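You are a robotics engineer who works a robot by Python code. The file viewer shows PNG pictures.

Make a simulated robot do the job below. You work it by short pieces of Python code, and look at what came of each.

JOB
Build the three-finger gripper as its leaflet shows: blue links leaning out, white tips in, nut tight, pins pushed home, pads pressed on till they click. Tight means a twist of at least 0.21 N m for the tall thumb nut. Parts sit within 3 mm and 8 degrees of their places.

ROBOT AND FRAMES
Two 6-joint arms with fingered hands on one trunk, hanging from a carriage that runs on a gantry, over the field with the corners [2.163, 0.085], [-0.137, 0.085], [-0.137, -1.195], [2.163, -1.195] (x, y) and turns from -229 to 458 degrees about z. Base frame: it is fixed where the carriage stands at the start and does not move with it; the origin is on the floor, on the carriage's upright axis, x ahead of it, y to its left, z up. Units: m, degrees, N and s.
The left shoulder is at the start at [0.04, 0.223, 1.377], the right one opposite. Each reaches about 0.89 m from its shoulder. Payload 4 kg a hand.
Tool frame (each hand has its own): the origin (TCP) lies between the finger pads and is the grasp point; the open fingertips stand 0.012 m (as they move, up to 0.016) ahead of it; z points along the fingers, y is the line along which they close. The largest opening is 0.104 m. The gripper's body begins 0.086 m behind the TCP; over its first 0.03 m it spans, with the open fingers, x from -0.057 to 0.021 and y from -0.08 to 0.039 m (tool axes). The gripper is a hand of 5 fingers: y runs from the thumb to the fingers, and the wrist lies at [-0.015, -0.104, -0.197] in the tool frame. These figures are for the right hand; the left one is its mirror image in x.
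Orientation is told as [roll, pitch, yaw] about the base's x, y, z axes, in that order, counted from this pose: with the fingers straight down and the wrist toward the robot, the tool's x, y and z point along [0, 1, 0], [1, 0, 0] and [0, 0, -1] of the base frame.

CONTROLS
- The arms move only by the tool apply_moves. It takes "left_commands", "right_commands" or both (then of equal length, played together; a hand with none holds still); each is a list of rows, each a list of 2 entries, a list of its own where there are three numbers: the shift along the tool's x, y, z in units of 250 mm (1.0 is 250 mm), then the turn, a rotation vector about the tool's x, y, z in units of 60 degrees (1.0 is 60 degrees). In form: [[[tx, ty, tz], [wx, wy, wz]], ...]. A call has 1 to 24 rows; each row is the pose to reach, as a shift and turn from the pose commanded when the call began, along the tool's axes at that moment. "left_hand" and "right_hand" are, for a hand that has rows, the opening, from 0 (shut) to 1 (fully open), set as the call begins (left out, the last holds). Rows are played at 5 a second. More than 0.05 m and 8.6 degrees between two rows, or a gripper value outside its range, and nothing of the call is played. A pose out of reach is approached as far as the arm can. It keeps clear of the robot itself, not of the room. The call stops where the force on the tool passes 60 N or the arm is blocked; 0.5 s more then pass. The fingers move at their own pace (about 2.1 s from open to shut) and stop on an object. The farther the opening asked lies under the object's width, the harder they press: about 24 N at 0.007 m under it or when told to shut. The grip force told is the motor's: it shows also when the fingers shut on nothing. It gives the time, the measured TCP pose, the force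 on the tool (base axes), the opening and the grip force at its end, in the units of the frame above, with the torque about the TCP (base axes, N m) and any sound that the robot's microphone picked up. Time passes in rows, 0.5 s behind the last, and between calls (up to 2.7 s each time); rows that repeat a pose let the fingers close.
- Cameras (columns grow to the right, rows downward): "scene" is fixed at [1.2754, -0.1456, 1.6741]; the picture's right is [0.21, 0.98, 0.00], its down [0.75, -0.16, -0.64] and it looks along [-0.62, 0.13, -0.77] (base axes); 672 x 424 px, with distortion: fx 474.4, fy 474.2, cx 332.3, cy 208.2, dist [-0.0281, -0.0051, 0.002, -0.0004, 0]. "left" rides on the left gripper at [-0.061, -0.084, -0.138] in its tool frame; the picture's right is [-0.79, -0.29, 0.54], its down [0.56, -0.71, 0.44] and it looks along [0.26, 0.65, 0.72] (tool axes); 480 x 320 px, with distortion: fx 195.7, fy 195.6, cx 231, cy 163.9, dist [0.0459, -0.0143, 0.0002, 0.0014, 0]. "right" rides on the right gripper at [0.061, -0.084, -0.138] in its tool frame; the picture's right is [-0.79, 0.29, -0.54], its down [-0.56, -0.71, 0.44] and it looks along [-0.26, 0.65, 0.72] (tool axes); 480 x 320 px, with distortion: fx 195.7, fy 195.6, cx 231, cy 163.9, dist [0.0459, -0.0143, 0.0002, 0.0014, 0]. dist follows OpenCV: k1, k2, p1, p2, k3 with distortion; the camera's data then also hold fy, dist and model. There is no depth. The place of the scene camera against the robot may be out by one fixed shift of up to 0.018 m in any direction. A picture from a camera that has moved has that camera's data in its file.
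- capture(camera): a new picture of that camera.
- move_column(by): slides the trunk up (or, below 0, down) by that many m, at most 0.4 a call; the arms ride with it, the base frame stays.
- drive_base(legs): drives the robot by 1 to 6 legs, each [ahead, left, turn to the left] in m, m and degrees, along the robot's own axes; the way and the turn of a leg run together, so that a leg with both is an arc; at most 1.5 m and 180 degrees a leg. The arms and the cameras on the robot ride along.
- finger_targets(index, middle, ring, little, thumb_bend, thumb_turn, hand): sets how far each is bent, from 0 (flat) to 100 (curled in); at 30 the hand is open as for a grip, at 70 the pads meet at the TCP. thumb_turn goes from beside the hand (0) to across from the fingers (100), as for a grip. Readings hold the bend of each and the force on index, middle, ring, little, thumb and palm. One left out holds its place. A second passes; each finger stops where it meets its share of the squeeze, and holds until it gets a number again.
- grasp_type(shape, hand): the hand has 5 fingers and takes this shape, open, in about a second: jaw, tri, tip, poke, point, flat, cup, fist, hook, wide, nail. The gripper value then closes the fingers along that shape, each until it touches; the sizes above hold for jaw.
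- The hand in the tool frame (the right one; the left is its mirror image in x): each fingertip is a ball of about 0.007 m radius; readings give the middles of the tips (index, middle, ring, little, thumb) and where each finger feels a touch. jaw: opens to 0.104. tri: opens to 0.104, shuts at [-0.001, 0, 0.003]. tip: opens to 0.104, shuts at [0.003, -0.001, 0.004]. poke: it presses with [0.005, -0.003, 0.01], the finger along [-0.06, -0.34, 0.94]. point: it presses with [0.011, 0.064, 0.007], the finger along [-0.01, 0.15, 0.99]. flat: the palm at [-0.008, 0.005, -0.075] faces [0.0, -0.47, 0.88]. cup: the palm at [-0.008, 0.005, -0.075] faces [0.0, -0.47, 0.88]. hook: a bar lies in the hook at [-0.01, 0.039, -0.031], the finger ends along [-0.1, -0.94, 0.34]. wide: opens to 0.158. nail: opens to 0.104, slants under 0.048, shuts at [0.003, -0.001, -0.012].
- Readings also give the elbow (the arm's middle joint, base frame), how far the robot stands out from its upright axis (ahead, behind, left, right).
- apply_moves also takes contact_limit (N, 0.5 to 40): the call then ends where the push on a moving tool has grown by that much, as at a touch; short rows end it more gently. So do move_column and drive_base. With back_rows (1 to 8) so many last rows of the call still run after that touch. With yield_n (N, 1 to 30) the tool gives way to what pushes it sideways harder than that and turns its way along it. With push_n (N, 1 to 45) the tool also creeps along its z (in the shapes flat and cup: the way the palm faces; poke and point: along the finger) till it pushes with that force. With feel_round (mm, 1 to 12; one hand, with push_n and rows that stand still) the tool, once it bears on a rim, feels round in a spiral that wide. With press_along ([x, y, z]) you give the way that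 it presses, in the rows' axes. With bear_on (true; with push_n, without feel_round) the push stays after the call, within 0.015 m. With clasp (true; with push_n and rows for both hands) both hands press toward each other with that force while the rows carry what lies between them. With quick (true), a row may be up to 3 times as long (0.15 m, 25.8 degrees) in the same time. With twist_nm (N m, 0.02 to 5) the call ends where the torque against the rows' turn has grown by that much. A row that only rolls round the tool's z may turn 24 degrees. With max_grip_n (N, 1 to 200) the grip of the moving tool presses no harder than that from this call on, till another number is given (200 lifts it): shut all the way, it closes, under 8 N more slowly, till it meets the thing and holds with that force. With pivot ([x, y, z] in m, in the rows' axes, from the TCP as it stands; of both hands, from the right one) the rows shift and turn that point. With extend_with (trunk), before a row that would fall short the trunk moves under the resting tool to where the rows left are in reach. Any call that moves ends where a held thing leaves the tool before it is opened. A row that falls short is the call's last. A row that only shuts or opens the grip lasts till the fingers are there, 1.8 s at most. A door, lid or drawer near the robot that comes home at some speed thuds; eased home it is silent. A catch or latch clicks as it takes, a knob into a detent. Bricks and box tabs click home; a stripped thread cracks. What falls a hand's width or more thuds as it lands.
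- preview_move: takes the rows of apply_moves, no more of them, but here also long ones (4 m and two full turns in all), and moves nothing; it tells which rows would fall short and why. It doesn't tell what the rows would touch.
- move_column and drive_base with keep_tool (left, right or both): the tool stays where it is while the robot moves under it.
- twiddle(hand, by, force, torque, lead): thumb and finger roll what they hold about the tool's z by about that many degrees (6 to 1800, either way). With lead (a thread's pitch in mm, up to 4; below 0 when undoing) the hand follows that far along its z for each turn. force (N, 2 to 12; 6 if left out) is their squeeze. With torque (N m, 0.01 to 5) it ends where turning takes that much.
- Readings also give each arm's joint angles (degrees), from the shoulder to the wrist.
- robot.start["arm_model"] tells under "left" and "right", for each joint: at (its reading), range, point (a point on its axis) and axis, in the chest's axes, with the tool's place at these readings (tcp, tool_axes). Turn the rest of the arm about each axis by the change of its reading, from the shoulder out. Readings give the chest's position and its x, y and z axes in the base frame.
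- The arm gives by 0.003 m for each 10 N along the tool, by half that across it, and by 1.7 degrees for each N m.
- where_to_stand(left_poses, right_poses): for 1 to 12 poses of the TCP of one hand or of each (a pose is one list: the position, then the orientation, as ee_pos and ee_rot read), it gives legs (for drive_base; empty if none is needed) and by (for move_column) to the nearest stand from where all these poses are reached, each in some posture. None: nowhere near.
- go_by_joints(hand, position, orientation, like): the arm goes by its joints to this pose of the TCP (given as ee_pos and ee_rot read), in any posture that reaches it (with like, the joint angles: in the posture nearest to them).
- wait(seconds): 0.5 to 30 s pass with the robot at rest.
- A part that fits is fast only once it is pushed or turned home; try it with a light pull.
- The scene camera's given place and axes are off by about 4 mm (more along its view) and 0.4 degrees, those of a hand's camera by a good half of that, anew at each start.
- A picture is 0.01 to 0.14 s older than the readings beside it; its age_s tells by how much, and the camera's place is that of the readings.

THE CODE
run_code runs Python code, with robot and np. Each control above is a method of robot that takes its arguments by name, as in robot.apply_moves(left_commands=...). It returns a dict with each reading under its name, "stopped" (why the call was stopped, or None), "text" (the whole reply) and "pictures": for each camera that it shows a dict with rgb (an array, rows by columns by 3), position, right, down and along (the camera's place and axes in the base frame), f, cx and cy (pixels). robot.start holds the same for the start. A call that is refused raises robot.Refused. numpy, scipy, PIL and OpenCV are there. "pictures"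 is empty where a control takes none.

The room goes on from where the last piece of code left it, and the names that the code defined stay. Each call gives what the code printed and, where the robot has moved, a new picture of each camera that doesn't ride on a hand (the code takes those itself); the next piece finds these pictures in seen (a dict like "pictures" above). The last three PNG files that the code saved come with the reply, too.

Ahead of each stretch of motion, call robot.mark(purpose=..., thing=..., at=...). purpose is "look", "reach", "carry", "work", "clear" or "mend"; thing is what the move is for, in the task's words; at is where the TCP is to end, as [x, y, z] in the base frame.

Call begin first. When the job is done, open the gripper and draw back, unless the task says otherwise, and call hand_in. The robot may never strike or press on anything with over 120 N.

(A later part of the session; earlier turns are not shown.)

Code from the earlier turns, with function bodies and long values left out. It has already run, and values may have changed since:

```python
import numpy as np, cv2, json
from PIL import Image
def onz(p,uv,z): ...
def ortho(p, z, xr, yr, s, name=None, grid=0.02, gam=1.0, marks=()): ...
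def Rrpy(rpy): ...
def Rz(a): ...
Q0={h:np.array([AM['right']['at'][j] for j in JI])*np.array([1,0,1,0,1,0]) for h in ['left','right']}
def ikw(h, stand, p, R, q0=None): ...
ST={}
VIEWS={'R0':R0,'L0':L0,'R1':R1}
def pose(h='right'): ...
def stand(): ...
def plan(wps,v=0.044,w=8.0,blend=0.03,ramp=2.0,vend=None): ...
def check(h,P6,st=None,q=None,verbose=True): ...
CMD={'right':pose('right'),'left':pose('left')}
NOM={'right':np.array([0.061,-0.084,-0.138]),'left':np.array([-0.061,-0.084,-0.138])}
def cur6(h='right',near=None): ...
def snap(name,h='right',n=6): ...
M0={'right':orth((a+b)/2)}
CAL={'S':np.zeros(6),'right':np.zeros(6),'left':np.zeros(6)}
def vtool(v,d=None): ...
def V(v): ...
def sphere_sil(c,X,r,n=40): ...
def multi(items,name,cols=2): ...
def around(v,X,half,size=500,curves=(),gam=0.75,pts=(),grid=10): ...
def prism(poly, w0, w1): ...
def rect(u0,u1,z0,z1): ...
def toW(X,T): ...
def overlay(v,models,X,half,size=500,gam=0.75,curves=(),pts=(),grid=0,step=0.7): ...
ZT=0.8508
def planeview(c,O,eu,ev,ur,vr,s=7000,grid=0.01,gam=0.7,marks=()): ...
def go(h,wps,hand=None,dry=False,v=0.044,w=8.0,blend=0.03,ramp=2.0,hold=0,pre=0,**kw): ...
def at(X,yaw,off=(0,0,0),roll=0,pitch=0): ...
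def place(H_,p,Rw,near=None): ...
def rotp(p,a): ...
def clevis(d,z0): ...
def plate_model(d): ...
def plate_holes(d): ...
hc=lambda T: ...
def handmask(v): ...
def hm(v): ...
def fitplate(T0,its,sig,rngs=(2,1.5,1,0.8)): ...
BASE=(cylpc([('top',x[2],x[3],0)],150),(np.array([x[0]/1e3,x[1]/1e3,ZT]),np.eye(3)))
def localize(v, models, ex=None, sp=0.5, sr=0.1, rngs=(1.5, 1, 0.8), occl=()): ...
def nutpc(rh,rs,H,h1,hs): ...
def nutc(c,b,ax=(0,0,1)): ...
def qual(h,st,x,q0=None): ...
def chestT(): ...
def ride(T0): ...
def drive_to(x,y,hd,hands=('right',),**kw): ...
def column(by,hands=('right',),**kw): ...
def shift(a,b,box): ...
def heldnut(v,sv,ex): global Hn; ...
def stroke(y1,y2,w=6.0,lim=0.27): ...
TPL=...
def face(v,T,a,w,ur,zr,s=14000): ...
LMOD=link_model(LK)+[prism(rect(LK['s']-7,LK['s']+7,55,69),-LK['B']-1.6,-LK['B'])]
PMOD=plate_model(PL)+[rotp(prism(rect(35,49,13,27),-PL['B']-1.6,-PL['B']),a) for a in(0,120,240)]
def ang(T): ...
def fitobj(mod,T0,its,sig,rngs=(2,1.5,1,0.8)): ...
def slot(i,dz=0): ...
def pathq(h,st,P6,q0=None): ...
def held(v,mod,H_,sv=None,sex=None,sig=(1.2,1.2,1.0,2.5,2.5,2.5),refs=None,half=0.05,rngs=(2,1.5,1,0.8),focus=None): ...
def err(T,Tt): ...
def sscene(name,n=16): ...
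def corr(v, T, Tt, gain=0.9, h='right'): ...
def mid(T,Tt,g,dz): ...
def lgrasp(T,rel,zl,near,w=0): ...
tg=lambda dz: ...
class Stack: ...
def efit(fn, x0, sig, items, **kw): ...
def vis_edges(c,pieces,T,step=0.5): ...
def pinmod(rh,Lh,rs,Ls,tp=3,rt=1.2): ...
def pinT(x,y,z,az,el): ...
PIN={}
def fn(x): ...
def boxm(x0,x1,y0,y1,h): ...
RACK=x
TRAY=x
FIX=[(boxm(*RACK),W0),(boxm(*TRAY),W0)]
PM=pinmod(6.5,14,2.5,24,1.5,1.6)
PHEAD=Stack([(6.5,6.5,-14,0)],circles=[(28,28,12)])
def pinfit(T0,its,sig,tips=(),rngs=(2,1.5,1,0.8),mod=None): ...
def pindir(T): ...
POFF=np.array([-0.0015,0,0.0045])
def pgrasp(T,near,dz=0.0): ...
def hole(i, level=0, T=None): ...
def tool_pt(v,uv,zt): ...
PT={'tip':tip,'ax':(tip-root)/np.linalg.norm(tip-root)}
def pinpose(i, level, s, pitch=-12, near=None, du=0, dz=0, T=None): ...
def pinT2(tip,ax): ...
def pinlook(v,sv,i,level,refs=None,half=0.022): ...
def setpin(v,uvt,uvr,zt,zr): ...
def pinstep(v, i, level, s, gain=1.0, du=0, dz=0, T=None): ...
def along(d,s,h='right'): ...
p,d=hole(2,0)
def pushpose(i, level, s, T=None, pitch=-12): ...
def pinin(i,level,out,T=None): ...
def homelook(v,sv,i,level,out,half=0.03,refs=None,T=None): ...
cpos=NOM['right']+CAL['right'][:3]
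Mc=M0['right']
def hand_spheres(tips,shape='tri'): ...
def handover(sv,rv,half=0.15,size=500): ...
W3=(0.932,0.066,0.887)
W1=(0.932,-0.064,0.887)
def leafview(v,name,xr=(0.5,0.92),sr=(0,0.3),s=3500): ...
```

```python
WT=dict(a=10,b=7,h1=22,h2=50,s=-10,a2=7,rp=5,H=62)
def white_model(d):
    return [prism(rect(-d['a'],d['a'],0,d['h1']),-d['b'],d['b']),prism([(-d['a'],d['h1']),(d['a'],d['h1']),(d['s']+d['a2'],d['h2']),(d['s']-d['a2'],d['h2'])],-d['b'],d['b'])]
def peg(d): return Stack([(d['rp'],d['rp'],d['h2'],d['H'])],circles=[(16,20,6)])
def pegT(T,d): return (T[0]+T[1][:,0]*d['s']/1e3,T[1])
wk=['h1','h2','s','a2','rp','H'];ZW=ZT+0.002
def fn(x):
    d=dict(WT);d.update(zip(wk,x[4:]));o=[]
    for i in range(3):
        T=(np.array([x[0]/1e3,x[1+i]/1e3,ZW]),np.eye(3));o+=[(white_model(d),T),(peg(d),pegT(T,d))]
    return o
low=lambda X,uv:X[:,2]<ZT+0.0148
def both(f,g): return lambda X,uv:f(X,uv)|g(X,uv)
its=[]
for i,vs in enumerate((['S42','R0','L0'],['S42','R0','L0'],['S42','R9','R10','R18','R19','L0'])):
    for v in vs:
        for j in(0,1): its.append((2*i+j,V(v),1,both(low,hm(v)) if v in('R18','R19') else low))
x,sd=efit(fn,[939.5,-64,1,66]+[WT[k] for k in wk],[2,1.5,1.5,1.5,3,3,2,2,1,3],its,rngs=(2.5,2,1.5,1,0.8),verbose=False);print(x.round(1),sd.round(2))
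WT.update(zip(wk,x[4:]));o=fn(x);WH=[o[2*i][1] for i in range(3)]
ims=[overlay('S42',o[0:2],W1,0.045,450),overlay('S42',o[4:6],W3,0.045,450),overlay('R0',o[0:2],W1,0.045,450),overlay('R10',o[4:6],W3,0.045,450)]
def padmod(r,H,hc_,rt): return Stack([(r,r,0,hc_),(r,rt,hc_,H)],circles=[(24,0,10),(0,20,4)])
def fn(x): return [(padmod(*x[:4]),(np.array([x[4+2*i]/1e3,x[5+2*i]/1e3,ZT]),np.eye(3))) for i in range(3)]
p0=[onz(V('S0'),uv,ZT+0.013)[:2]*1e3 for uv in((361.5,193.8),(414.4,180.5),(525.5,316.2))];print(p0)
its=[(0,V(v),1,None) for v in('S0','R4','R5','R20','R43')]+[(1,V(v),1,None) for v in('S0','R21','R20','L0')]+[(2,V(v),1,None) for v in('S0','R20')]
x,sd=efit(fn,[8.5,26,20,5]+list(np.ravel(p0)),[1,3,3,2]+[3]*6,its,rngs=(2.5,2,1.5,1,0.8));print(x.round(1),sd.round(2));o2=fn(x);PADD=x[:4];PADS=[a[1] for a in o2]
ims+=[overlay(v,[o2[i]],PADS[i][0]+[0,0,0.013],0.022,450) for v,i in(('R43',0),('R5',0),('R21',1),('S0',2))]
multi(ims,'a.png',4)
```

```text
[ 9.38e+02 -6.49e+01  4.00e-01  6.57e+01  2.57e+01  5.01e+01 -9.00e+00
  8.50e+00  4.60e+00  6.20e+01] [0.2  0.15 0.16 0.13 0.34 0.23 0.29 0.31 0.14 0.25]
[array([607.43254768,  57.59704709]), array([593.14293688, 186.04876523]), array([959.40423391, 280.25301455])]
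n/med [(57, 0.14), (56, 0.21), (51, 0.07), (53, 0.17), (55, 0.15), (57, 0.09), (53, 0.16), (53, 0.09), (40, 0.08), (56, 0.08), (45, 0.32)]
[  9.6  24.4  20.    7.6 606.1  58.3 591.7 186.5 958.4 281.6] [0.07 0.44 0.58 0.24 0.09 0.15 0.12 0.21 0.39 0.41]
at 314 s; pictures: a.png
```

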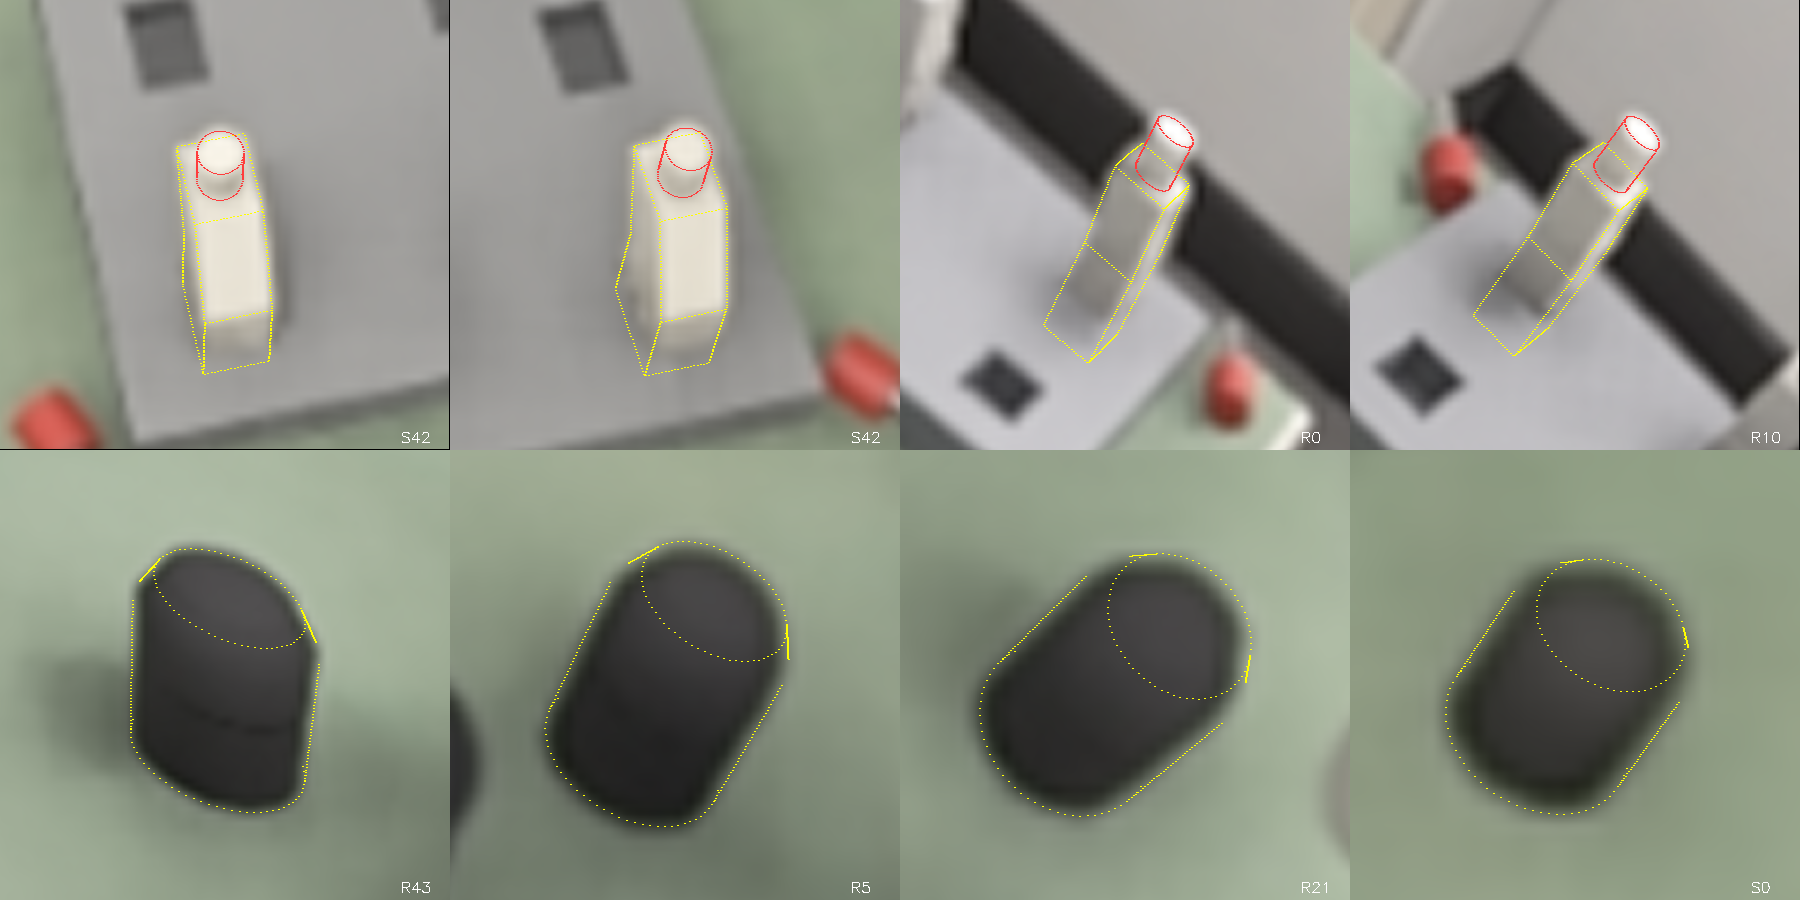

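```python
import inspect, time
p=robot.capture(camera='scene')
print(p.keys())
```

```text
cap (c, n=1)
Kof (p)
Rof (p)
ray (p, uv)
proj (p, X)
onz (p, uv, z)
tri (obs)
crop (p, box, s, name, grid=10, gam=1.0)
least_squares (fun, x0, jac='2-point', bounds=(-inf, inf), method='trf', ftol=1e-08, xtol=1e-08, gtol=1e-08, x_scale=None, loss='linear', f_scale=1.0, diff_step=None, tr_solver=None, tr_options=None, jac_sparsity=None, max_nfev=None, verbose=0, args=(), kwargs=None, callback=None, workers=None)
adj (p, v)
res (x)
ortho (p, z, xr, yr, s, name=None, grid=0.02, gam=1.0, marks=())
Rrpy (rpy)
rpyR (R)
Rz (a)
Rax (ax, a)
fk (h, q)
ik (h, p, R, q0, it=40)
ikw (h, stand, p, R, q0=None)
onplane (p, uv, p0, n)
twist_leg (disp, th)
sweep (s, legs, pts)
upd (r, show=True, hands=('right',))
pose (h='right')
stand ()
qnow (h)
cur6 (h='right', near=None)
plan (wps, v=0.044, w=8.0, blend=0.03, ramp=2.0, vend=None)
torows (p0, R0_, P6)
check (h, P6, st=None, q=None, verbose=True)
play (h, P6, hand=None, show=True, gain=0.3, **kw)
tool_of (p, h='right')
orth (M)
blendpose (a, b, gp, gr)
grip (h, val, **kw)
snap (name, h='right', n=6)
map_coordinates (input, coordinates, output=None, order=3, mode='constant', cval=0.0, prefilter=True)
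gaussian_filter (input, sigma, order=0, output=None, mode='reflect', cval=0.0, truncate=4.0, *, radius=None, axes=None)
circ (c, r, n=48, nrm=(0, 0, 1), a0=0, a1=360)
samp (img, uv)
gray (p)
ringfit (p, uv0, z, r=0.0138)
ob (k, v, uv, s=0.35)
prior_pose (p)
camat (p, tool, cal=None)
vtool (v, d=None)
V (v)
BA (verbose=True)
sphere_sil (c, X, r, n=40)
draw (c, box, s, curves, name=None, grid=10, gam=1.0, pts=())
rob (e, c=1.5)
cyl (c, base, axis, r, h0, h1)
motor (c, top, ax=(0, 0, 1), r=0.011)
align (R, ax_tool, target=(0, 0, 1))
p6 (p, R, near=None)
tg (dz)
multi (items, name, cols=2)
around (v, X, half, size=500, curves=(), gam=0.75, pts=(), grid=10)
spline_filter (input, order=3, output=<class 'numpy.float64'>, mode='mirror')
prism (poly, w0, w1)
rect (u0, u1, z0, z1)
cheek (s, A, z0, H, c)
link_model (d)
hulls (pieces)
inside (H, X, tol=0.0)
hit (H, o, X, eps=0.15)
edge_samples (pieces, step=1.5)
mpts (pieces, I, J, T)
toW (X, T)
vis_edges (c, pieces, T, step=0.5)
overlay (v, models, X, half, size=500, gam=0.75, curves=(), pts=(), grid=0, step=0.7)
coefs (c)
sampl (c, uv)
search (c, uv, nrm, rng, thr=0.012)
inpoly (uv, polys)
efit (fn, x0, sig, items, **kw)
fn (x)
planeview (c, O, eu, ev, ur, vr, s=7000, grid=0.01, gam=0.7, marks=())
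up (dz, h='right')
at (X, yaw, off=(0, 0, 0), roll=0, pitch=0)
sync (v)
tB (z)
qtrace (h, P6, st=None, q=None, every=2)
tA (z)
cylpc (specs, n=60)
rc (c)
T6 (x, T0)
rc2 (c)
inhand (v, T)
place (H_, p, Rw, near=None)
ngon (r, z0, z1, n=48, cx=0, cy=0, side=False)
rotp (p, a)
clevis (d, z0)
plate_model (d)
plate_holes (d)
hc (T)
handmask (v)
hm (v)
fitplate (T0, its, sig, rngs=(2, 1.5, 1, 0.8))
localize (v, models, ex=None, sp=0.5, sr=0.1, rngs=(1.5, 1, 0.8), occl=())
nutpc (rh, rs, H, h1, hs)
nutc (c, b, ax=(0, 0, 1))
qual (h, st, x, q0=None)
chestT ()
ride (T0)
drive_to (x, y, hd, hands=('right',), **kw)
column (by, hands=('right',), **kw)
PH (c, T)
npc (c, T)
shift (a, b, box)
heldnut (v, sv, ex)
stroke (y1, y2, w=6.0, lim=0.27)
f (x)
face (v, T, a, w, ur, zr, s=14000)
ang (T)
lgrasp (T, rel, zl, near, w=0)
fitobj (mod, T0, its, sig, rngs=(2, 1.5, 1, 0.8))
slot (i, dz=0)
pathq (h, st, P6, q0=None)
held (v, mod, H_, sv=None, sex=None, sig=(1.2, 1.2, 1.0, 2.5, 2.5, 2.5), refs=None, half=0.05, rngs=(2, 1.5, 1, 0.8), focus=None)
err (T, Tt)
sscene (name, n=16)
corr (v, T, Tt, gain=0.9, h='right')
mid (T, Tt, g, dz)
_efit (fn, x0, sig, items, rngs=(4, 3, 2, 1.5, 1.2, 1.2), step=1.5, verbose=True, thr=0.012)
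_vis (c, pieces, T, step=0.5)
pinmod (rh, Lh, rs, Ls, tp=3, rt=1.2)
pinT (x, y, z, az, el)
boxm (x0, x1, y0, y1, h)
pinfit (T0, its, sig, tips=(), rngs=(2, 1.5, 1, 0.8), mod=None)
pindir (T)
pgrasp (T, near, dz=0.0)
hole (i, level=0, T=None)
tool_pt (v, uv, zt)
pinpose (i, level, s, pitch=-12, near=None, du=0, dz=0, T=None)
pinT2 (tip, ax)
pinlook (v, sv, i, level, refs=None, half=0.022)
setpin (v, uvt, uvr, zt, zr)
pinstep (v, i, level, s, gain=1.0, du=0, dz=0, T=None)
along (d, s, h='right')
pushpose (i, level, s, T=None, pitch=-12)
pinin (i, level, out, T=None)
homelook (v, sv, i, level, out, half=0.03, refs=None, T=None)
hand_spheres (tips, shape='tri')
handover (sv, rv, half=0.15, size=500)
leafview (v, name, xr=(0.5, 0.92), sr=(0, 0.3), s=3500)
white_model (d)
peg (d)
pegT (T, d)
low (X, uv)
both (f, g)
padmod (r, H, hc_, rt)
dict_keys(['stopped', 'text', 'taken', 'pictures'])
at 314 s; pictures: none, as the robot has not moved
```

```python
sscene('S52')
Image.fromarray(cv2.resize(VIEWS['S52']['rgb'].astype(np.uint8),None,fx=2,fy=2,interpolation=cv2.INTER_CUBIC)).save('a.png')
ortho(V('S52'),ZT+0.006,(0.56,1.01),(-0.14,0.31),2400,'b.png')
```

```text
at 314 s; pictures: a.png, b.png
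```

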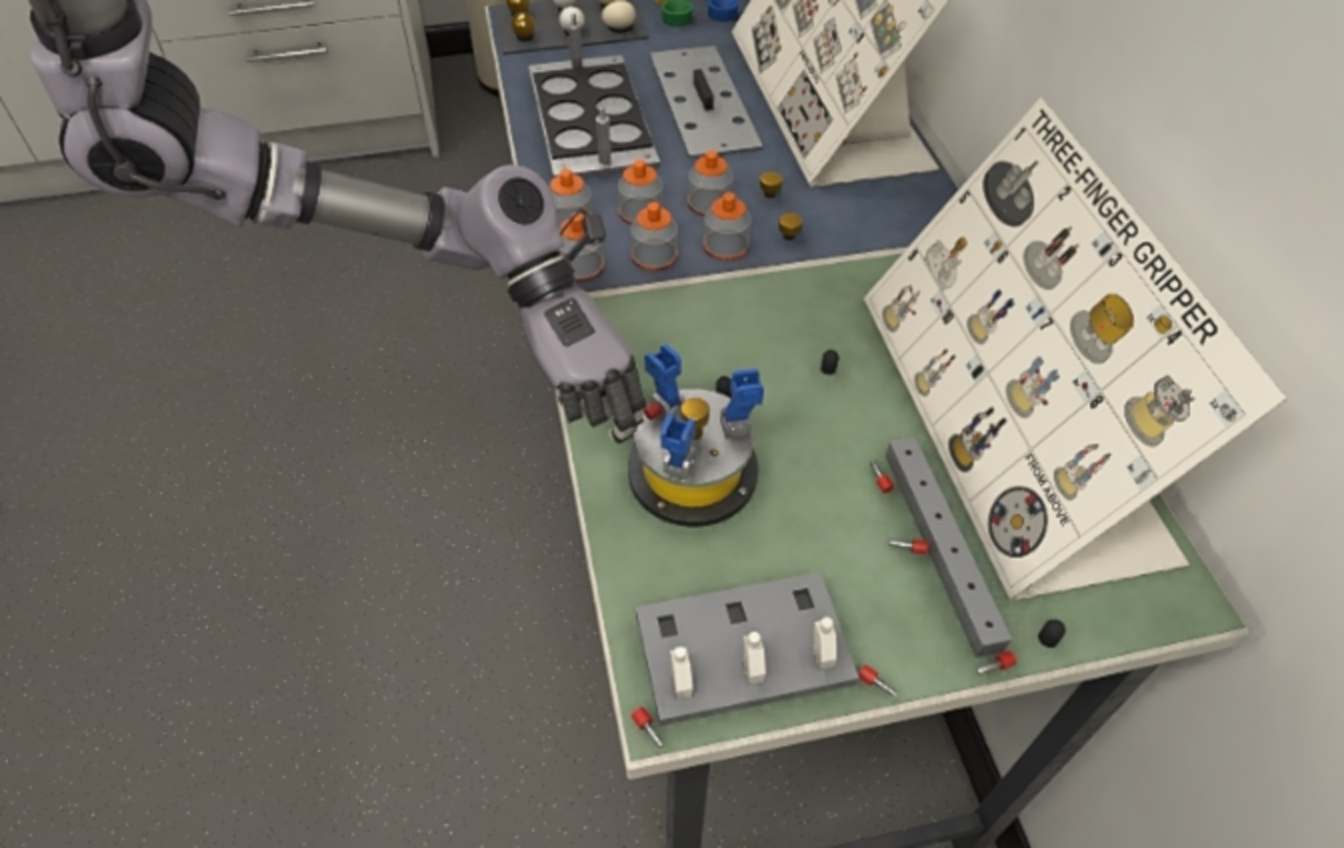

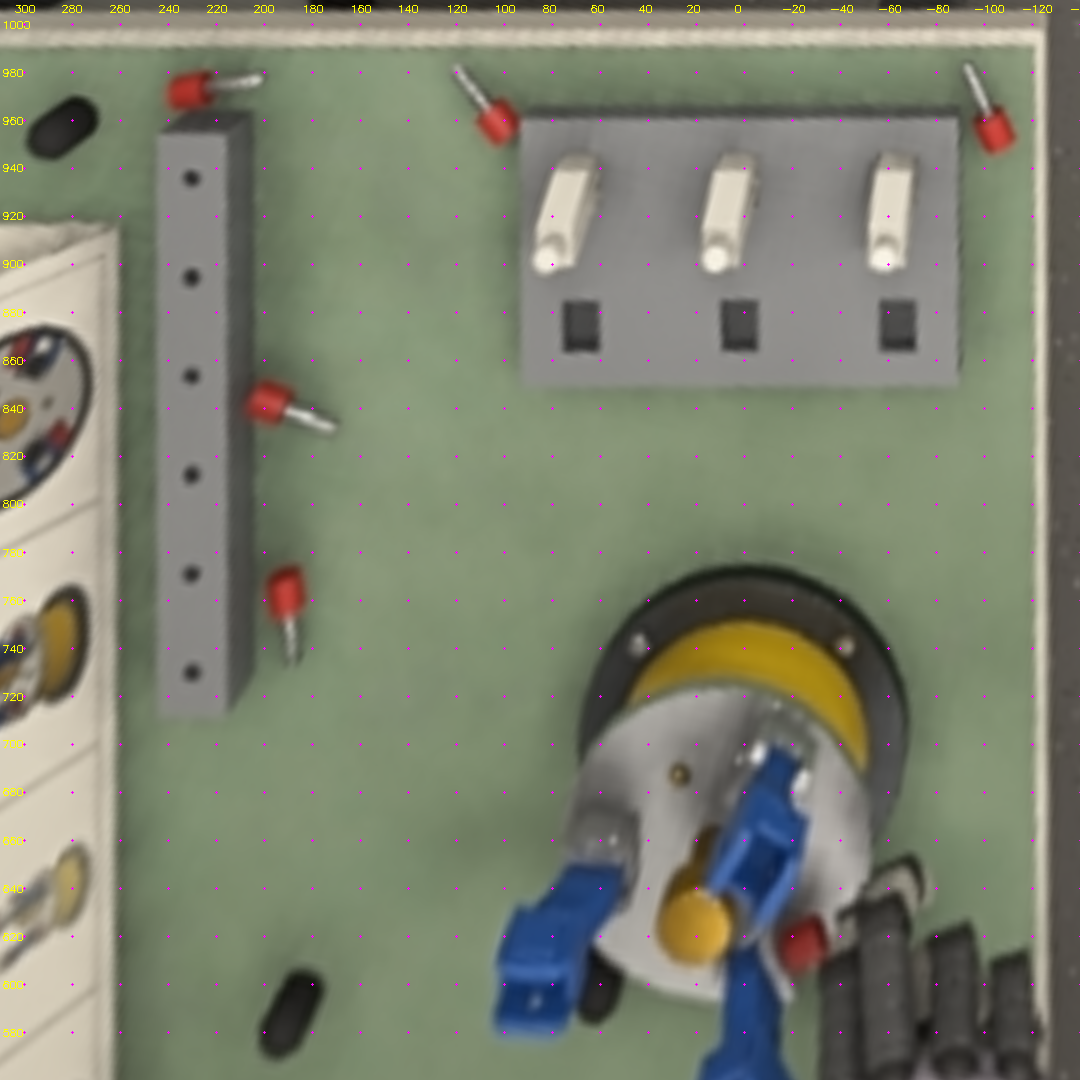

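```python
for k,v in VIEWS.items():
    if 'tips' in v and k[0]=='R' and k[1:].isdigit() and int(k[1:])>=30: print(k,(np.array(v['tips'])*1e3).round(0).tolist())
print(POFF,PT,RACK,TRAY,BASE,FIX if len(str(FIX))<800 else len(FIX))
print(ST['text'])
print(robot.start['arm_model']['right'])
```

```text
R30 [[9.0, 27.0, 4.0], [-10.0, 27.0, 4.0], [-27.0, -7.0, -55.0], [-42.0, -10.0, -62.0], [0.0, -28.0, 3.0]]
R31 [[6.0, 17.0, 4.0], [-10.0, 17.0, 4.0], [-26.0, -6.0, -56.0], [-42.0, -10.0, -62.0], [0.0, -20.0, 3.0]]
R32 [[6.0, 17.0, 4.0], [-10.0, 16.0, 4.0], [-27.0, -5.0, -64.0], [-43.0, -8.0, -70.0], [-1.0, -20.0, 2.0]]
R33 [[7.0, 16.0, 4.0], [-10.0, 16.0, 4.0], [-27.0, -5.0, -64.0], [-43.0, -7.0, -71.0], [-0.0, -21.0, 3.0]]
R34 [[7.0, 16.0, 4.0], [-10.0, 16.0, 4.0], [-27.0, -5.0, -64.0], [-43.0, -7.0, -71.0], [-0.0, -21.0, 3.0]]
R35 [[8.0, 27.0, 4.0], [-10.0, 28.0, 4.0], [-26.0, -7.0, -56.0], [-42.0, -10.0, -62.0], [0.0, -28.0, 2.0]]
R36 [[8.0, 17.0, 4.0], [-10.0, 18.0, 4.0], [-26.0, -7.0, -61.0], [-42.0, -10.0, -65.0], [1.0, -18.0, 3.0]]
R37 [[8.0, 17.0, 4.0], [-10.0, 18.0, 3.0], [-27.0, -5.0, -66.0], [-44.0, -7.0, -71.0], [-1.0, -19.0, 2.0]]
R38 [[7.0, 17.0, 3.0], [-10.0, 18.0, 3.0], [-27.0, -5.0, -66.0], [-44.0, -7.0, -71.0], [0.0, -18.0, 3.0]]
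R39 [[9.0, 27.0, 4.0], [-9.0, 26.0, 3.0], [-26.0, -7.0, -56.0], [-42.0, -10.0, -62.0], [-1.0, -28.0, 3.0]]
R40 [[7.0, 18.0, 4.0], [-10.0, 18.0, 4.0], [-26.0, -7.0, -56.0], [-42.0, -10.0, -62.0], [1.0, -20.0, 4.0]]
R41 [[7.0, 18.0, 4.0], [-10.0, 17.0, 3.0], [-26.0, -5.0, -66.0], [-44.0, -8.0, -71.0], [-1.0, -19.0, 4.0]]
R42 [[7.0, 18.0, 4.0], [-10.0, 17.0, 3.0], [-26.0, -5.0, -66.0], [-44.0, -8.0, -71.0], [-1.0, -19.0, 4.0]]
R43 [[7.0, 20.0, 4.0], [-11.0, 20.0, 4.0], [-25.0, -7.0, -55.0], [-42.0, -10.0, -62.0], [0.0, -21.0, 3.0]]
R44 [[7.0, 20.0, 4.0], [-11.0, 20.0, 4.0], [-25.0, -7.0, -55.0], [-42.0, -10.0, -62.0], [0.0, -21.0, 3.0]]
R45 [[6.0, 10.0, 5.0], [-10.0, 11.0, 3.0], [-27.0, -7.0, -57.0], [-42.0, -10.0, -64.0], [-2.0, -13.0, 4.0]]
R46 [[6.0, 10.0, 5.0], [-10.0, 11.0, 3.0], [-28.0, -5.0, -64.0], [-43.0, -8.0, -70.0], [-1.0, -12.0, 3.0]]
R47 [[6.0, 10.0, 4.0], [-10.0, 11.0, 3.0], [-28.0, -5.0, -64.0], [-43.0, -8.0, -70.0], [-1.0, -12.0, 3.0]]
R48 [[6.0, 17.0, 4.0], [-10.0, 15.0, 4.0], [-26.0, -7.0, -56.0], [-42.0, -10.0, -62.0], [-0.0, -18.0, 4.0]]
R49 [[6.0, 17.0, 4.0], [-10.0, 15.0, 4.0], [-26.0, -7.0, -56.0], [-42.0, -10.0, -62.0], [-0.0, -18.0, 4.0]]
R50 [[7.0, 17.0, 4.0], [-10.0, 15.0, 4.0], [-26.0, -7.0, -56.0], [-42.0, -10.0, -62.0], [-0.0, -18.0, 4.0]]
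R51 [[6.0, 16.0, 4.0], [-10.0, 15.0, 4.0], [-26.0, -7.0, -56.0], [-42.0, -10.0, -62.0], [-0.0, -18.0, 4.0]]
[-0.0015  0.      0.0045] {'tip': array([ 0.02757164, -0.00173178,  0.0052    ]), 'ax': array([ 0.99789787, -0.06252527,  0.01704203])} [723.40740029 962.0236284  206.41143918 234.7293066   24.31831377] [853.67859661 964.02824602 -89.20691682  91.52934145  14.38253531] (<function cylpc.<locals>.f at 0x7faa5920e200>, (array([ 7.02850661e-01, -3.56745435e-04,  8.50800000e-01]), array([[1., 0., 0.],
       [0., 1., 0.],
       [0., 0., 1.]]))) 2
time: 314.0
left_ee_pos: [0.0994, 0.131, 1.377]
left_ee_rot: [0.0, 0.0, 90.5]
left_force: [-0.4, 0.2, -0.4]
left_moment: [0.01, -0.01, 0.04]
left_finger_gap: 0.1037
left_finger_force: 0.1
left_shape: jaw
left_bend: [30.0, 30.0, 30.0, 30.0, 30.0, 98.0]
left_finger forces: [0.1, 0.0, 0.0, 0.0, 0.0, 0.0]
left_fingertips: [[-0.0106, 0.0575, 0.0023], [0.0105, 0.0589, 0.0041], [0.0308, 0.0596, -0.0002], [0.055, 0.0545, -0.0182], [-0.0001, -0.0593, 0.0027]]
left_joint angles: [39.4, -0.9, 0.0, 111.5, -1.0, -113.9, -0.4]
left_elbow: [0.1499, -0.1502, 1.3201]
right_ee_pos: [0.6767, -0.0757, 0.9278]
right_ee_rot: [0.6, -12.2, 23.5]
right_force: [0.3, -1.2, 0.0]
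right_moment: [0.02, -0.03, 0.0]
right_finger_gap: 0.0177
right_finger_force: 0.1
right_shape: tri
right_bend: [63.0, 63.0, 95.0, 96.0, 63.0, 100.0]
right_finger forces: [0.0, 0.0, 0.0, 0.0, 0.1, 0.0]
right_fingertips: [[0.0065, 0.0157, 0.0039], [-0.0098, 0.0154, 0.0036], [-0.0265, -0.0074, -0.0558], [-0.0421, -0.01, -0.0625], [-0.0001, -0.0176, 0.004]]
right_joint angles: [-12.3, -8.9, 0.0, 73.0, -67.8, -56.6, 102.2]
right_elbow: [0.5413, -0.4276, 1.2298]
right joints allow a turn about the tool's z of: [90.0, -240.0]
trunk travel left (down, up): [-0.74, 0.06]
robot x, y, heading: [0.3679, -0.4324, 90.6]
stands out: [0.639, 0.094, 0.329, 0.361]
chest position: [0.3702, -0.4285, 1.5653]
chest axes: [[-0.0087, 1.0, -0.0001], [-1.0, -0.0087, -0.0001], [-0.0001, 0.0001, 1.0]]
{'at': [21.84, -11.56, 0.0, 93.17, -11.4, -77.95, -0.65], 'range': [[-66.0, 170.0], [-23.0, 147.0], [0.0, 0.0], [2.0, 144.0], [-164.0, 164.0], [-115.0, 115.0], [-172.0, 172.0]], 'point': [[0.04, -0.1523, 0.0], [0.04, -0.223, 0.0], [0.0776, -0.2023, -0.0939], [0.1935, -0.154, -0.3017], [0.2957, -0.1491, -0.2868], [0.4856, -0.2139, -0.1987], [0.5187, -0.2139, -0.2426]], 'axis': [[0.0, -1.0, 0.0], [-0.9282, 0.0, -0.3721], [0.0, 0.0, 0.0], [0.0746, -0.9797, -0.186], [0.9066, -0.0111, 0.4217], [-0.009, -0.9999, -0.0069], [0.6018, 0.0001, -0.7986]], 'slides': [False, False, False, False, False, False, False], 'tcp': [0.59, -0.1989, -0.3959], 'tool_axes': [[-0.0001, 1.0, 0.0001], [1.0, 0.0001, 0.0], [0.0, 0.0001, -1.0]]}
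at 314 s; pictures: none, as the robot has not moved
```

```python
from scipy.spatial import cKDTree, ConvexHull
def surf(Vs,step=1.5):
    Vs=np.array(Vs,float);h=ConvexHull(Vs);out=[]
    for s in h.simplices:
        a,b,c=Vs[s];n=int(max(np.linalg.norm(b-a),np.linalg.norm(c-a),np.linalg.norm(c-b))/step)+1
        u,v=np.meshgrid(np.arange(n+1)/n,np.arange(n+1)/n);m=u+v<=1+1e-9;out.append(a+u[m][:,None]*(b-a)+v[m][:,None]*(c-a))
    P=np.vstack(out);_,i=np.unique((P/(step*0.7)).round(),axis=0,return_index=True);return P[i]
def verts(pc): 
    return pc[0] if isinstance(pc,tuple) else pc
print(type(LMOD[0]),[np.shape(x) for x in LMOD[0]] if isinstance(LMOD[0],(tuple,list)) else LMOD[0].shape, len(PMOD), [type(p) for p in PMOD][:3])
def boxp(x0,x1,y0,y1,z0,z1,step=1.5): return surf([[x,y,z] for x in(x0,x1) for y in(y0,y1) for z in(z0,z1)],step)/1e3
def cylp(r,z0,z1,step=1.5):
    n=max(8,int(2*np.pi*r/step));a=np.arange(n)*2*np.pi/n;o=[np.c_[r*np.cos(a),r*np.sin(a),np.full(n,z)] for z in np.linspace(z0,z1,int((z1-z0)/step)+2)]
    g=np.arange(-r,r+step,step);X,Y=np.meshgrid(g,g);m=X**2+Y**2<r*r
    for z in(z0,z1): o.append(np.c_[X[m],Y[m],np.full(m.sum(),z)])
    return np.vstack(o)
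def modp(mod): return np.vstack([surf(verts(pc)) for pc in mod])
OB={}
def addob(k,P): OB[k]=cKDTree(P)
z0=ZT*1e3
addob('rack',boxp(*RACK[:4],z0,z0+RACK[4]));addob('tray',boxp(*TRAY[:4],z0,z0+TRAY[4]))
addob('base',np.vstack([cylp(73,0,12,2),cylp(60,0,64.5,2)])/1e3+[0.703,-0.0003,ZT])
addob('nut',cylp(14,915,955)/1e3+[0.703,-0.0003,0])
LP=modp(LMOD);WP=np.vstack([modp(white_model(WT)),cylp(4.7,50,62)+[WT['s'],0,0]]);PP=cylp(9.6,0,24.4)
CLV=surf([[x,y,z] for x in(-13.2,13.2) for y in(-12.3,12.3) for z in(-2,20)])
for i in range(3): addob(f'link{i}',np.vstack([toW(LP,slot(i)),toW(CLV,slot(i))]))
for i in range(3): addob(f'white{i}',toW(WP,WH[i]));addob(f'pad{i}',toW(PP,PADS[i]))
lf=[[x,266+t*153,853+t*252] for x in np.arange(497,916,3.) for t in np.linspace(0,1,100)];addob('leaflet',np.array(lf)/1e3)
def tipsat(o,shape='tri'):
    g=0.0075+0.052*o;xi=0.006+0.005*o
    return np.array([[xi,g,0.004],[-0.010,g,0.004],[-0.026,-0.007,-0.056],[-0.042,-0.010,-0.062],[0,-g-0.0005,0.003]])
def clear(P6,o,skip=(),st=None,top=4,q=None):
    P6=np.atleast_2d(P6);os_=np.broadcast_to(o,len(P6));best={}
    for j,(x,oo) in enumerate(zip(P6,os_)):
        S=hand_spheres(tipsat(oo));R=Rrpy(x[3:]);W=x[:3]+S[:,:3]@R.T;rr=S[:,3]
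        if st is not None:
            q,e,m,pts=ikw('right',st,x[:3],R,q);ex=[(pts[3]*(1-t)+(pts[3]+ (pts[4]-pts[3]))*t,0.05) for t in (0,1)]+[(pts[2],0.075)]+[(pts[3]*(1-t)+pts[4]*t,0.055) for t in np.linspace(0,1,5)]
            W=np.vstack([W,[a for a,b in ex]]);rr=np.r_[rr,[b for a,b in ex]]
        for k,t in OB.items():
            if k in skip: continue
            d=t.query(W,distance_upper_bound=0.12)[0]-rr;i=d.argmin()
            if d[i]<best.get(k,(9,))[0]: best[k]=(d[i],i,j)
        d=W[:,2]-ZT-rr;d[(W[:,0]>1.05)|(W[:,1]<-0.18)]=9;d[[13,27,67]]=9;i=d.argmin()
        if d[i]<best.get('table',(9,))[0]: best['table']=(d[i],i,j)
    nm=lambda i:'index' if i<14 else 'middle' if i<28 else 'ring' if i<42 else 'little' if i<56 else 'thumb' if i<68 else 'palm' if i<86 else 'flange' if i<89 else 'wrist' if i==89 else 'cam' if i<95 else 'arm'
    return [(k,round(v[0]*1e3,1),nm(v[1]),int(v[2])) for k,v in sorted(best.items(),key=lambda kv:kv[1][0])[:top]]
print(len(hand_spheres(tipsat(0.24))))
def pinat(x,y,d): return pinT(x,y,857.3,d,0)
for hx,hy,d in [(765,165,186),(785,165,186),(795,165,186),(790,165,200),(790,165,215),(790,170,186),(790,170,215)]:
    T=pinat(hx+7*np.cos(np.radians(d)),hy+7*np.sin(np.radians(d)),d);g=pgrasp(T,90);print(hx,hy,d,clear(g,0.24))
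for yaw in(6,15,25):
  for o in(0.18,0.3,0.4):
    g=at([0.744,0.1873,ZT+0.0085],yaw,(-0.0015,0.0075+0.052*o,0.004));print('straddle',yaw,o,clear(g,o))
```

```text
<class 'tuple'> [(8, 3), (12, 2)] 16 [<class 'tuple'>, <class 'tuple'>, <class 'tuple'>]
95
765 165 186 [('rack', np.float64(-0.8), 'middle', 0), ('table', np.float64(5.1), 'middle', 0), ('link1', np.float64(6.9), 'cam', 0), ('link0', np.float64(59.7), 'wrist', 0)]
785 165 186 [('rack', np.float64(-0.8), 'middle', 0), ('table', np.float64(5.1), 'middle', 0), ('link1', np.float64(8.7), 'cam', 0), ('leaflet', np.float64(60.9), 'middle', 0)]
795 165 186 [('rack', np.float64(-0.8), 'middle', 0), ('table', np.float64(5.1), 'middle', 0), ('link1', np.float64(13.9), 'cam', 0), ('leaflet', np.float64(60.9), 'middle', 0)]
790 165 200 [('rack', np.float64(-0.7), 'middle', 0), ('table', np.float64(5.1), 'middle', 0), ('link1', np.float64(29.7), 'cam', 0), ('link0', np.float64(53.7), 'cam', 0)]
790 165 215 [('rack', np.float64(0.8), 'middle', 0), ('table', np.float64(5.1), 'middle', 0), ('link1', np.float64(56.7), 'cam', 0), ('tray', np.float64(57.8), 'thumb', 0)]
790 170 186 [('rack', np.float64(-5.1), 'middle', 0), ('table', np.float64(5.1), 'middle', 0), ('link1', np.float64(12.3), 'cam', 0), ('leaflet', np.float64(56.6), 'middle', 0)]
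790 170 215 [('rack', np.float64(-3.2), 'middle', 0), ('table', np.float64(5.1), 'middle', 0), ('link1', np.float64(56.5), 'cam', 0), ('leaflet', np.float64(59.1), 'middle', 0)]
straddle 6 0.18 [('rack', np.float64(0.5), 'index', 0), ('table', np.float64(6.5), 'middle', 0), ('link1', np.float64(60.6), 'palm', 0), ('leaflet', np.float64(63.2), 'index', 0)]
straddle 6 0.3 [('rack', np.float64(0.0), 'index', 0), ('table', np.float64(6.7), 'middle', 0), ('link1', np.float64(60.8), 'palm', 0), ('leaflet', np.float64(62.7), 'index', 0)]
straddle 6 0.4 [('rack', np.float64(-0.2), 'index', 0), ('table', np.float64(6.9), 'middle', 0), ('link1', np.float64(61.1), 'palm', 0), ('leaflet', np.float64(62.3), 'index', 0)]
straddle 15 0.18 [('rack', np.float64(-0.5), 'index', 0), ('table', np.float64(6.5), 'middle', 0), ('link1', np.float64(51.8), 'palm', 0), ('leaflet', np.float64(62.8), 'index', 0)]
straddle 15 0.3 [('rack', np.float64(-0.9), 'index', 0), ('table', np.float64(6.7), 'middle', 0), ('link1', np.float64(50.4), 'palm', 0), ('leaflet', np.float64(62.3), 'index', 0)]
straddle 15 0.4 [('rack', np.float64(-1.1), 'index', 0), ('table', np.float64(6.9), 'middle', 0), ('link1', np.float64(49.7), 'palm', 0), ('leaflet', np.float64(62.0), 'index', 0)]
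straddle 25 0.18 [('rack', np.float64(-1.3), 'index', 0), ('table', np.float64(6.5), 'middle', 0), ('link1', np.float64(44.2), 'palm', 0), ('leaflet', np.float64(62.2), 'index', 0)]
straddle 25 0.3 [('rack', np.float64(-1.7), 'index', 0), ('table', np.float64(6.7), 'middle', 0), ('link1', np.float64(41.3), 'palm', 0), ('leaflet', np.float64(61.8), 'index', 0)]
straddle 25 0.4 [('rack', np.float64(-1.7), 'index', 0), ('table', np.float64(6.9), 'middle', 0), ('link1', np.float64(39.0), 'palm', 0), ('leaflet', np.float64(61.8), 'index', 0)]
at 314 s; pictures: none, as the robot has not moved
```

```python
def ins(i,l,yaw,s=0.01):
    p,d=hole(i,l);return np.r_[p-d*(s+0.0276)+[0,0,0.005],0,-12,yaw]
KP={'A1':np.r_[0.72,0.187,0.863,0,0,0],'A2':np.r_[0.775,0.152,0.862,0,0,110],'s0L':ins(0,0,147.4),'s0U':ins(0,1,147.4),'s1L':ins(1,0,267.4),'s1U':ins(1,1,267.4),'s2U':ins(2,1,27.4),
'p5':np.r_[0.83,0.175,0.862,0,0,165],'p3':np.r_[0.975,0.113,0.862,0,0,-52],'p2':np.r_[0.975,-0.096,0.862,0,0,-75],'p4':np.r_[0.975,0.23,0.862,0,0,185],
'pad2':np.r_[0.958,0.282,0.868,0,0,100]}
def lefty(st): 
    R=Rz(st[2]);return max((R@[a,b,0])[1] for a,b in((0.64,0.24),(0.58,0.33),(0.3,0.33)))+st[1]
import itertools
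t0=time.time();RES=[]
for hd in(30,45,60,90,120,150,180):
  for x in np.arange(0.35,1.35,0.1):
    for y in(-0.5,-0.4,-0.3,-0.2,-0.1):
      st=(x,y,hd,1.56)
      sh=np.array([x,y,0])+Rz(hd)@[0.04,-0.223,0]
      if lefty(st)>0.44 or np.hypot(sh[0]-0.8,sh[1]-0.08)>0.6 or np.hypot(sh[0]-0.8,sh[1]-0.08)<0.2: continue
      row=[]
      for k,p in KP.items():
        q0=Q0['right'].copy();rel=(p[5]-hd+180)%360-180;q0[5]=np.clip(-rel,-165,165)
        row.append(round(qual('right',st,p,q0)[0]))
      RES.append((st,row))
  print(hd,time.time()-t0)
print(list(KP))
RES.sort(key=lambda r:-sum(min(max(v,0),15) for v in r[1]))
for st,row in RES[:30]: print(np.round(st,2),row)
```

```text
30 5.870684862136841
45 8.684191703796387
60 13.791181087493896
90 24.724098682403564
120 37.27470636367798
150 50.04551124572754
180 63.566447257995605
['A1', 'A2', 's0L', 's0U', 's1L', 's1U', 's2U', 'p5', 'p3', 'p2', 'p4', 'pad2']
[  1.05  -0.3  180.     1.56] [-27, 32, 12, 17, 20, 25, -27, -5, 29, 28, 7, 21]
[  0.95  -0.3  150.     1.56] [-38, 21, 2, 3, 9, 8, -138, 17, 8, 19, 24, 16]
[ 0.55 -0.2  90.    1.56] [4, 21, 32, 25, -21, -89, -113, 27, 14, 7, -60, 17]
[  1.05  -0.2  180.     1.56] [-5, 22, 10, 3, 30, 26, -14, 0, 28, 11, -11, 26]
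[  1.15  -0.3  180.     1.56] [-80, 21, 16, 20, -44, -7, -34, 4, 24, 27, 1, 28]
[  0.95  -0.2  150.     1.56] [-13, 11, -44, -122, 14, 7, -259, 16, 12, 5, 16, 19]
[  1.15  -0.2  180.     1.56] [-54, 22, 10, 4, -5, 20, -53, 8, 22, 12, -2, 36]
[  0.95  -0.4  180.     1.56] [-23, 21, 8, 13, 21, 28, -53, -29, 11, 20, -34, -6]
[  1.25  -0.3  180.     1.56] [-148, -2, 17, 20, -114, -82, -109, 8, 15, 27, 8, 21]
[ 0.35 -0.2  90.    1.56] [18, 19, 34, 25, -61, -137, 15, -37, -42, 14, -210, -71]
[ 0.65 -0.2  90.    1.56] [-43, 9, 19, 19, -95, -145, -199, 25, 18, 5, -17, 17]
[  0.85  -0.3  150.     1.56] [4, 17, -5, 4, 10, 3, -140, 10, 7, 27, 25, 6]
[ 0.45 -0.2  90.    1.56] [13, 20, 30, 22, -49, -126, -12, 15, 1, 13, -126, -14]
[  1.05  -0.4  180.     1.56] [-75, 25, 10, 17, -33, 11, -18, -5, 14, 32, -6, 7]
[  1.15  -0.4  180.     1.56] [-122, 12, 13, 22, -107, -66, -29, 3, 10, 34, 5, 14]
[  1.25  -0.2  180.     1.56] [-123, 5, 12, 8, -79, -49, -121, 11, 20, 14, 7, 29]
[  0.75  -0.3  120.     1.56] [-14, 11, 19, 18, 6, -40, -239, 34, 4, 5, 6, 9]
[  1.05  -0.3  150.     1.56] [-99, 16, 3, -19, -53, -24, -148, 19, 9, 12, 28, 21]
[ 1.15e+00 -1.00e-01  1.80e+02  1.56e+00] [-62, 12, -6, -70, 11, 26, -95, 9, 20, -19, 1, 25]
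[  0.85  -0.4  180.     1.56] [13, 13, 8, -3, 32, 40, -47, -39, 2, 11, -71, -354]
[  0.65  -0.4  150.     1.56] [16, -6, -26, -41, 13, 13, 6, 15, -102, 14, -169, -26]
[  0.95  -0.4  150.     1.56] [-78, 17, 7, 16, -35, -10, -16, 19, -14, 20, -1, 8]
[  1.05  -0.2  150.     1.56] [-73, 8, -34, -162, -21, 9, -239, 18, 12, -3, 24, 25]
[  0.65  -0.3  120.     1.56] [7, 9, 11, 12, -19, -90, -163, 33, 9, 4, -41, 4]
[ 1.05e+00 -1.00e-01  1.80e+02  1.56e+00] [-48, 10, -17, -76, 26, 25, -81, 1, 24, -46, -9, 25]
[  1.05  -0.4  150.     1.56] [-131, 5, 9, 14, -97, -72, -59, 18, -27, 17, -2, 10]
[  0.85  -0.3  120.     1.56] [-70, 10, 4, -5, -24, 4, -299, 27, -5, 7, 16, 11]
[  0.85  -0.4  150.     1.56] [-35, 15, -1, 6, 11, 4, -8, 15, -24, 28, -34, -1]
[ 3.50e-01 -1.00e-01  1.20e+02  1.56e+00] [32, -31, -72, -130, 14, 14, -105, 7, 16, -704, -475, -59]
[ 0.45 -0.3  90.    1.56] [-60, 22, 39, 37, 1, -79, -17, -44, -55, 17, -179, -75]
at 314 s; pictures: none, as the robot has not moved
```

```python
def sq(st,keys):
    row=[]
    for k in keys:
        p=KP[k] if isinstance(k,str) else k
        q0=Q0['right'].copy();rel=(p[5]-st[2]+180)%360-180;q0[5]=np.clip(-rel,-165,165)
        row.append(round(qual('right',st,p,q0)[0]))
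    return row
def search_st(keys,xs,ys,hds,zs=(1.566,),n=12):
    R_=[(min(r),(x,y,hd,z),r) for x in xs for y in ys for hd in hds for z in zs if lefty((x,y,hd))<0.44 for r in [sq((x,y,hd,z),keys)]]
    R_.sort(key=lambda r:-r[0])
    for m,st,r in R_[:n]: print(np.round(st,3).tolist(),r,'lefty',round(lefty(st),2))
hi=np.r_[0.72,0.05,1.03,0,0,15]
search_st(['A1','A2','s0L',hi],np.arange(0.3,0.6,0.05),(-0.34,-0.3,-0.26,-0.22),(90,100,110),(1.566,1.5))
```

```text
[0.3, -0.22, 90.0, 1.5] [27, 24, 32, 21] lefty 0.42
[0.35, -0.26, 90.0, 1.5] [21, 27, 32, 23] lefty 0.38
[0.35, -0.22, 90.0, 1.5] [22, 25, 26, 21] lefty 0.42
[0.3, -0.26, 90.0, 1.5] [20, 27, 38, 23] lefty 0.38
[0.3, -0.3, 100.0, 1.5] [20, 19, 25, 19] lefty 0.29
[0.35, -0.3, 100.0, 1.5] [22, 19, 22, 18] lefty 0.29
[0.4, -0.3, 100.0, 1.5] [22, 21, 16, 20] lefty 0.29
[0.35, -0.26, 100.0, 1.5] [29, 15, 18, 19] lefty 0.33
[0.3, -0.26, 100.0, 1.5] [28, 14, 14, 19] lefty 0.33
[0.3, -0.22, 100.0, 1.566] [19, 13, 28, 27] lefty 0.37
[0.35, -0.34, 100.0, 1.5] [13, 22, 27, 17] lefty 0.25
[0.35, -0.26, 100.0, 1.566] [13, 13, 30, 31] lefty 0.33
at 314 s; pictures: none, as the robot has not moved
```

```python
for st in[(0.37,-0.25,90.5,1.566),(0.37,-0.23,90.5,1.566),(0.37,-0.25,95,1.566),(0.38,-0.25,97,1.566),(0.37,-0.25,90.5,1.52)]: print(st,sq(st,['A1','A2','s0L',hi]),lefty(st))
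CMD['right']=(vtool('R51')[0],CMD['right'][1]);c=cur6();print(c,pose('right')[0])
w1=c+[0.002,-0.006,0.03,0,0,0];w2=np.r_[c[0]+0.012,c[1]-0.004,1.015,0,0,12]
P6=plan([c,w1,w2]);print(clear(P6,0.18,st=stand()));check('right',P6)
print(clear([w2+[0,dy,0,0,0,0] for dy in np.arange(0,0.2,0.01)],0.18))
```

```text
(0.37, -0.25, 90.5, 1.566) [6, 21, 37, 19] 0.3878812622414599
(0.37, -0.23, 90.5, 1.566) [11, 20, 35, 19] 0.40788126224145993
(0.37, -0.25, 95, 1.566) [10, 17, 31, 23] 0.3666472285192792
(0.38, -0.25, 97, 1.566) [12, 15, 28, 23] 0.3559808946332108
(0.37, -0.25, 90.5, 1.52) [19, 25, 31, 18] 0.3878812622414599
[  0.67576128  -0.0763523    0.9269779    0.84146721 -11.97089245
  23.35631757] [ 0.6767 -0.0757  0.9278]
[('base', np.float64(18.5), 'index', 0), ('link2', np.float64(27.6), 'index', 0), ('link0', np.float64(34.7), 'middle', 0), ('nut', np.float64(41.2), 'index', 0)]
rows 5 ik err 0.1mm margin 13 maxdq 8 elbow z 1.23 qend [-11.  -9.  98. -46. -79.  82.]
[('link2', np.float64(14.7), 'thumb', 6), ('link1', np.float64(14.9), 'index', 11), ('link0', np.float64(25.3), 'middle', 5), ('nut', np.float64(49.0), 'index', 8)]
at 314 s; pictures: none, as the robot has not moved
```

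```python
robot.mark(purpose='reach',thing='lower pin beside the rack',at=[0.724,0.186,0.865])
w2[2]=1.025
r=go('right',[w1,w2])
r=drive_to(0.37,-0.24,90.5)
o=0.18
gS=at([0.741,0.1865,ZT+0.0085],0,(-0.0015,0.0075+0.052*o,0.004),roll=0)
for ro in(-5,0,5):
    g=at([0.741,0.1865,ZT+0.0085],0,(-0.0015,0.0075+0.052*o,0.004),roll=ro);print(ro,clear(g,o),Rrpy(g[3:])[:,2])
c=cur6();print(c)
```

```text
rows 5 ik err 0.0mm margin 13 maxdq 9 elbow z 1.23 qend [-11.  -9.  99. -46. -81.  81.]
t 315.5 stopped: None
right pos [0.6874, -0.0806, 1.0257] rot [0.0, -0.1, 12.1] F [0.0, -0.3, 0.4] M [-0.02, 0.02, -0.02] gap 0.0177 grip 0.0 [0.0, 0.0, 0.0, 0.0, 0.0, 0.0]
["right joints allow a turn about the tool's z of: [50.0, -200.0]"]
  meas-cmd mm [-0.4 -0.2  0.7]
t 317.2 stopped: None
right pos [0.686, 0.1089, 1.0252] rot [0.1, -0.2, 12.1] F [-0.7, 0.0, 0.3] M [-0.01, 0.0, 0.01] gap 0.0177 grip 0.0 [0.0, 0.1, 0.0, 0.0, 0.1, 0.0]
stand [ 0.3702 -0.2407 90.4985  1.5678] [array([-1.7,  1.5, -2.5])]
-5 [('rack', np.float64(0.5), 'index', 0), ('table', np.float64(6.2), 'index', 0), ('leaflet', np.float64(61.7), 'cam', 0), ('link1', np.float64(76.6), 'palm', 0)] [ 0.         -0.08715574 -0.9961947 ]
0 [('rack', np.float64(2.1), 'index', 0), ('table', np.float64(6.5), 'middle', 0), ('leaflet', np.float64(64.3), 'index', 0), ('link1', np.float64(66.1), 'palm', 0)] [ 0.  0. -1.]
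5 [('rack', np.float64(3.8), 'index', 0), ('table', np.float64(5.8), 'middle', 0), ('link1', np.float64(55.9), 'palm', 0), ('leaflet', np.float64(64.5), 'index', 0)] [ 0.          0.08715574 -0.9961947 ]
[ 0.6876529   0.10737339  1.02771     0.          0.         12.        ]
at 317 s; pictures: scene
```

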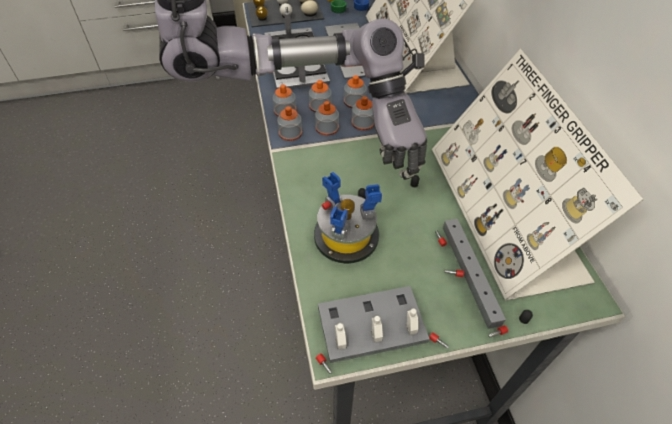

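```python
sscene('S53')
Tp=pinin(2,0,0)
multi([overlay('S53',[(PHEAD,Tp),(PMOD,TPL)],Tp[0],0.04,700),around('S53',Tp[0],0.04,700,grid=0)],'b.png',2)
CMD['right']=(pose('right')[0].copy(),CMD['right'][1])
gS=at([0.741,0.1865,ZT+0.0085],0,(-0.0015,0.0075+0.052*o,0.004),roll=3)
h1=gS+[0,-0.003,0.03,0,0,0]
P6=plan([cur6(),gS+[0,-0.012,0.075,0,0,0],h1]);print(clear(P6,o,st=stand()))
r=go('right',[gS+[0,-0.012,0.075,0,0,0],h1])
snap('R54');sscene('S54')
T6p=pinT(*PIN['p6'])
RM=(boxm(*RACK),(np.array([0,0,ZT]),np.eye(3)))
multi([overlay('R54',[(PM,T6p),RM],T6p[0],0.06,750),overlay('S54',[(PM,T6p),RM],T6p[0],0.06,750,curves=[sphere_sil(V('S54'),vtool('R54')[0]+vtool('R54')[1]@t_,0.007,20) for t_ in VIEWS['R54']['tips'][[0,1,4]]])],'a.png',2)
```

```text
[('rack', np.float64(13.6), 'index', 5), ('table', np.float64(36.1), 'middle', 5), ('link1', np.float64(46.8), 'middle', 0), ('leaflet', np.float64(75.7), 'index', 5)]
rows 6 ik err 0.0mm margin 15 maxdq 12 elbow z 1.22 qend [  9.  -2.  51. -43. -65. 112.]
t 318.9 stopped: None
right pos [0.7251, 0.1856, 0.8947] rot [3.1, -0.1, 0.1] F [-0.2, 0.6, 0.2] M [-0.01, -0.03, 0.0] gap 0.0177 grip 0.0 [0.0, 0.0, 0.1, 0.1, 0.1, 0.0]
["right joints allow a turn about the tool's z of: [50.0, -190.0]"]
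  meas-cmd mm [1.  0.8 1.3]
at 319 s; pictures: scene, b.png, a.png
```

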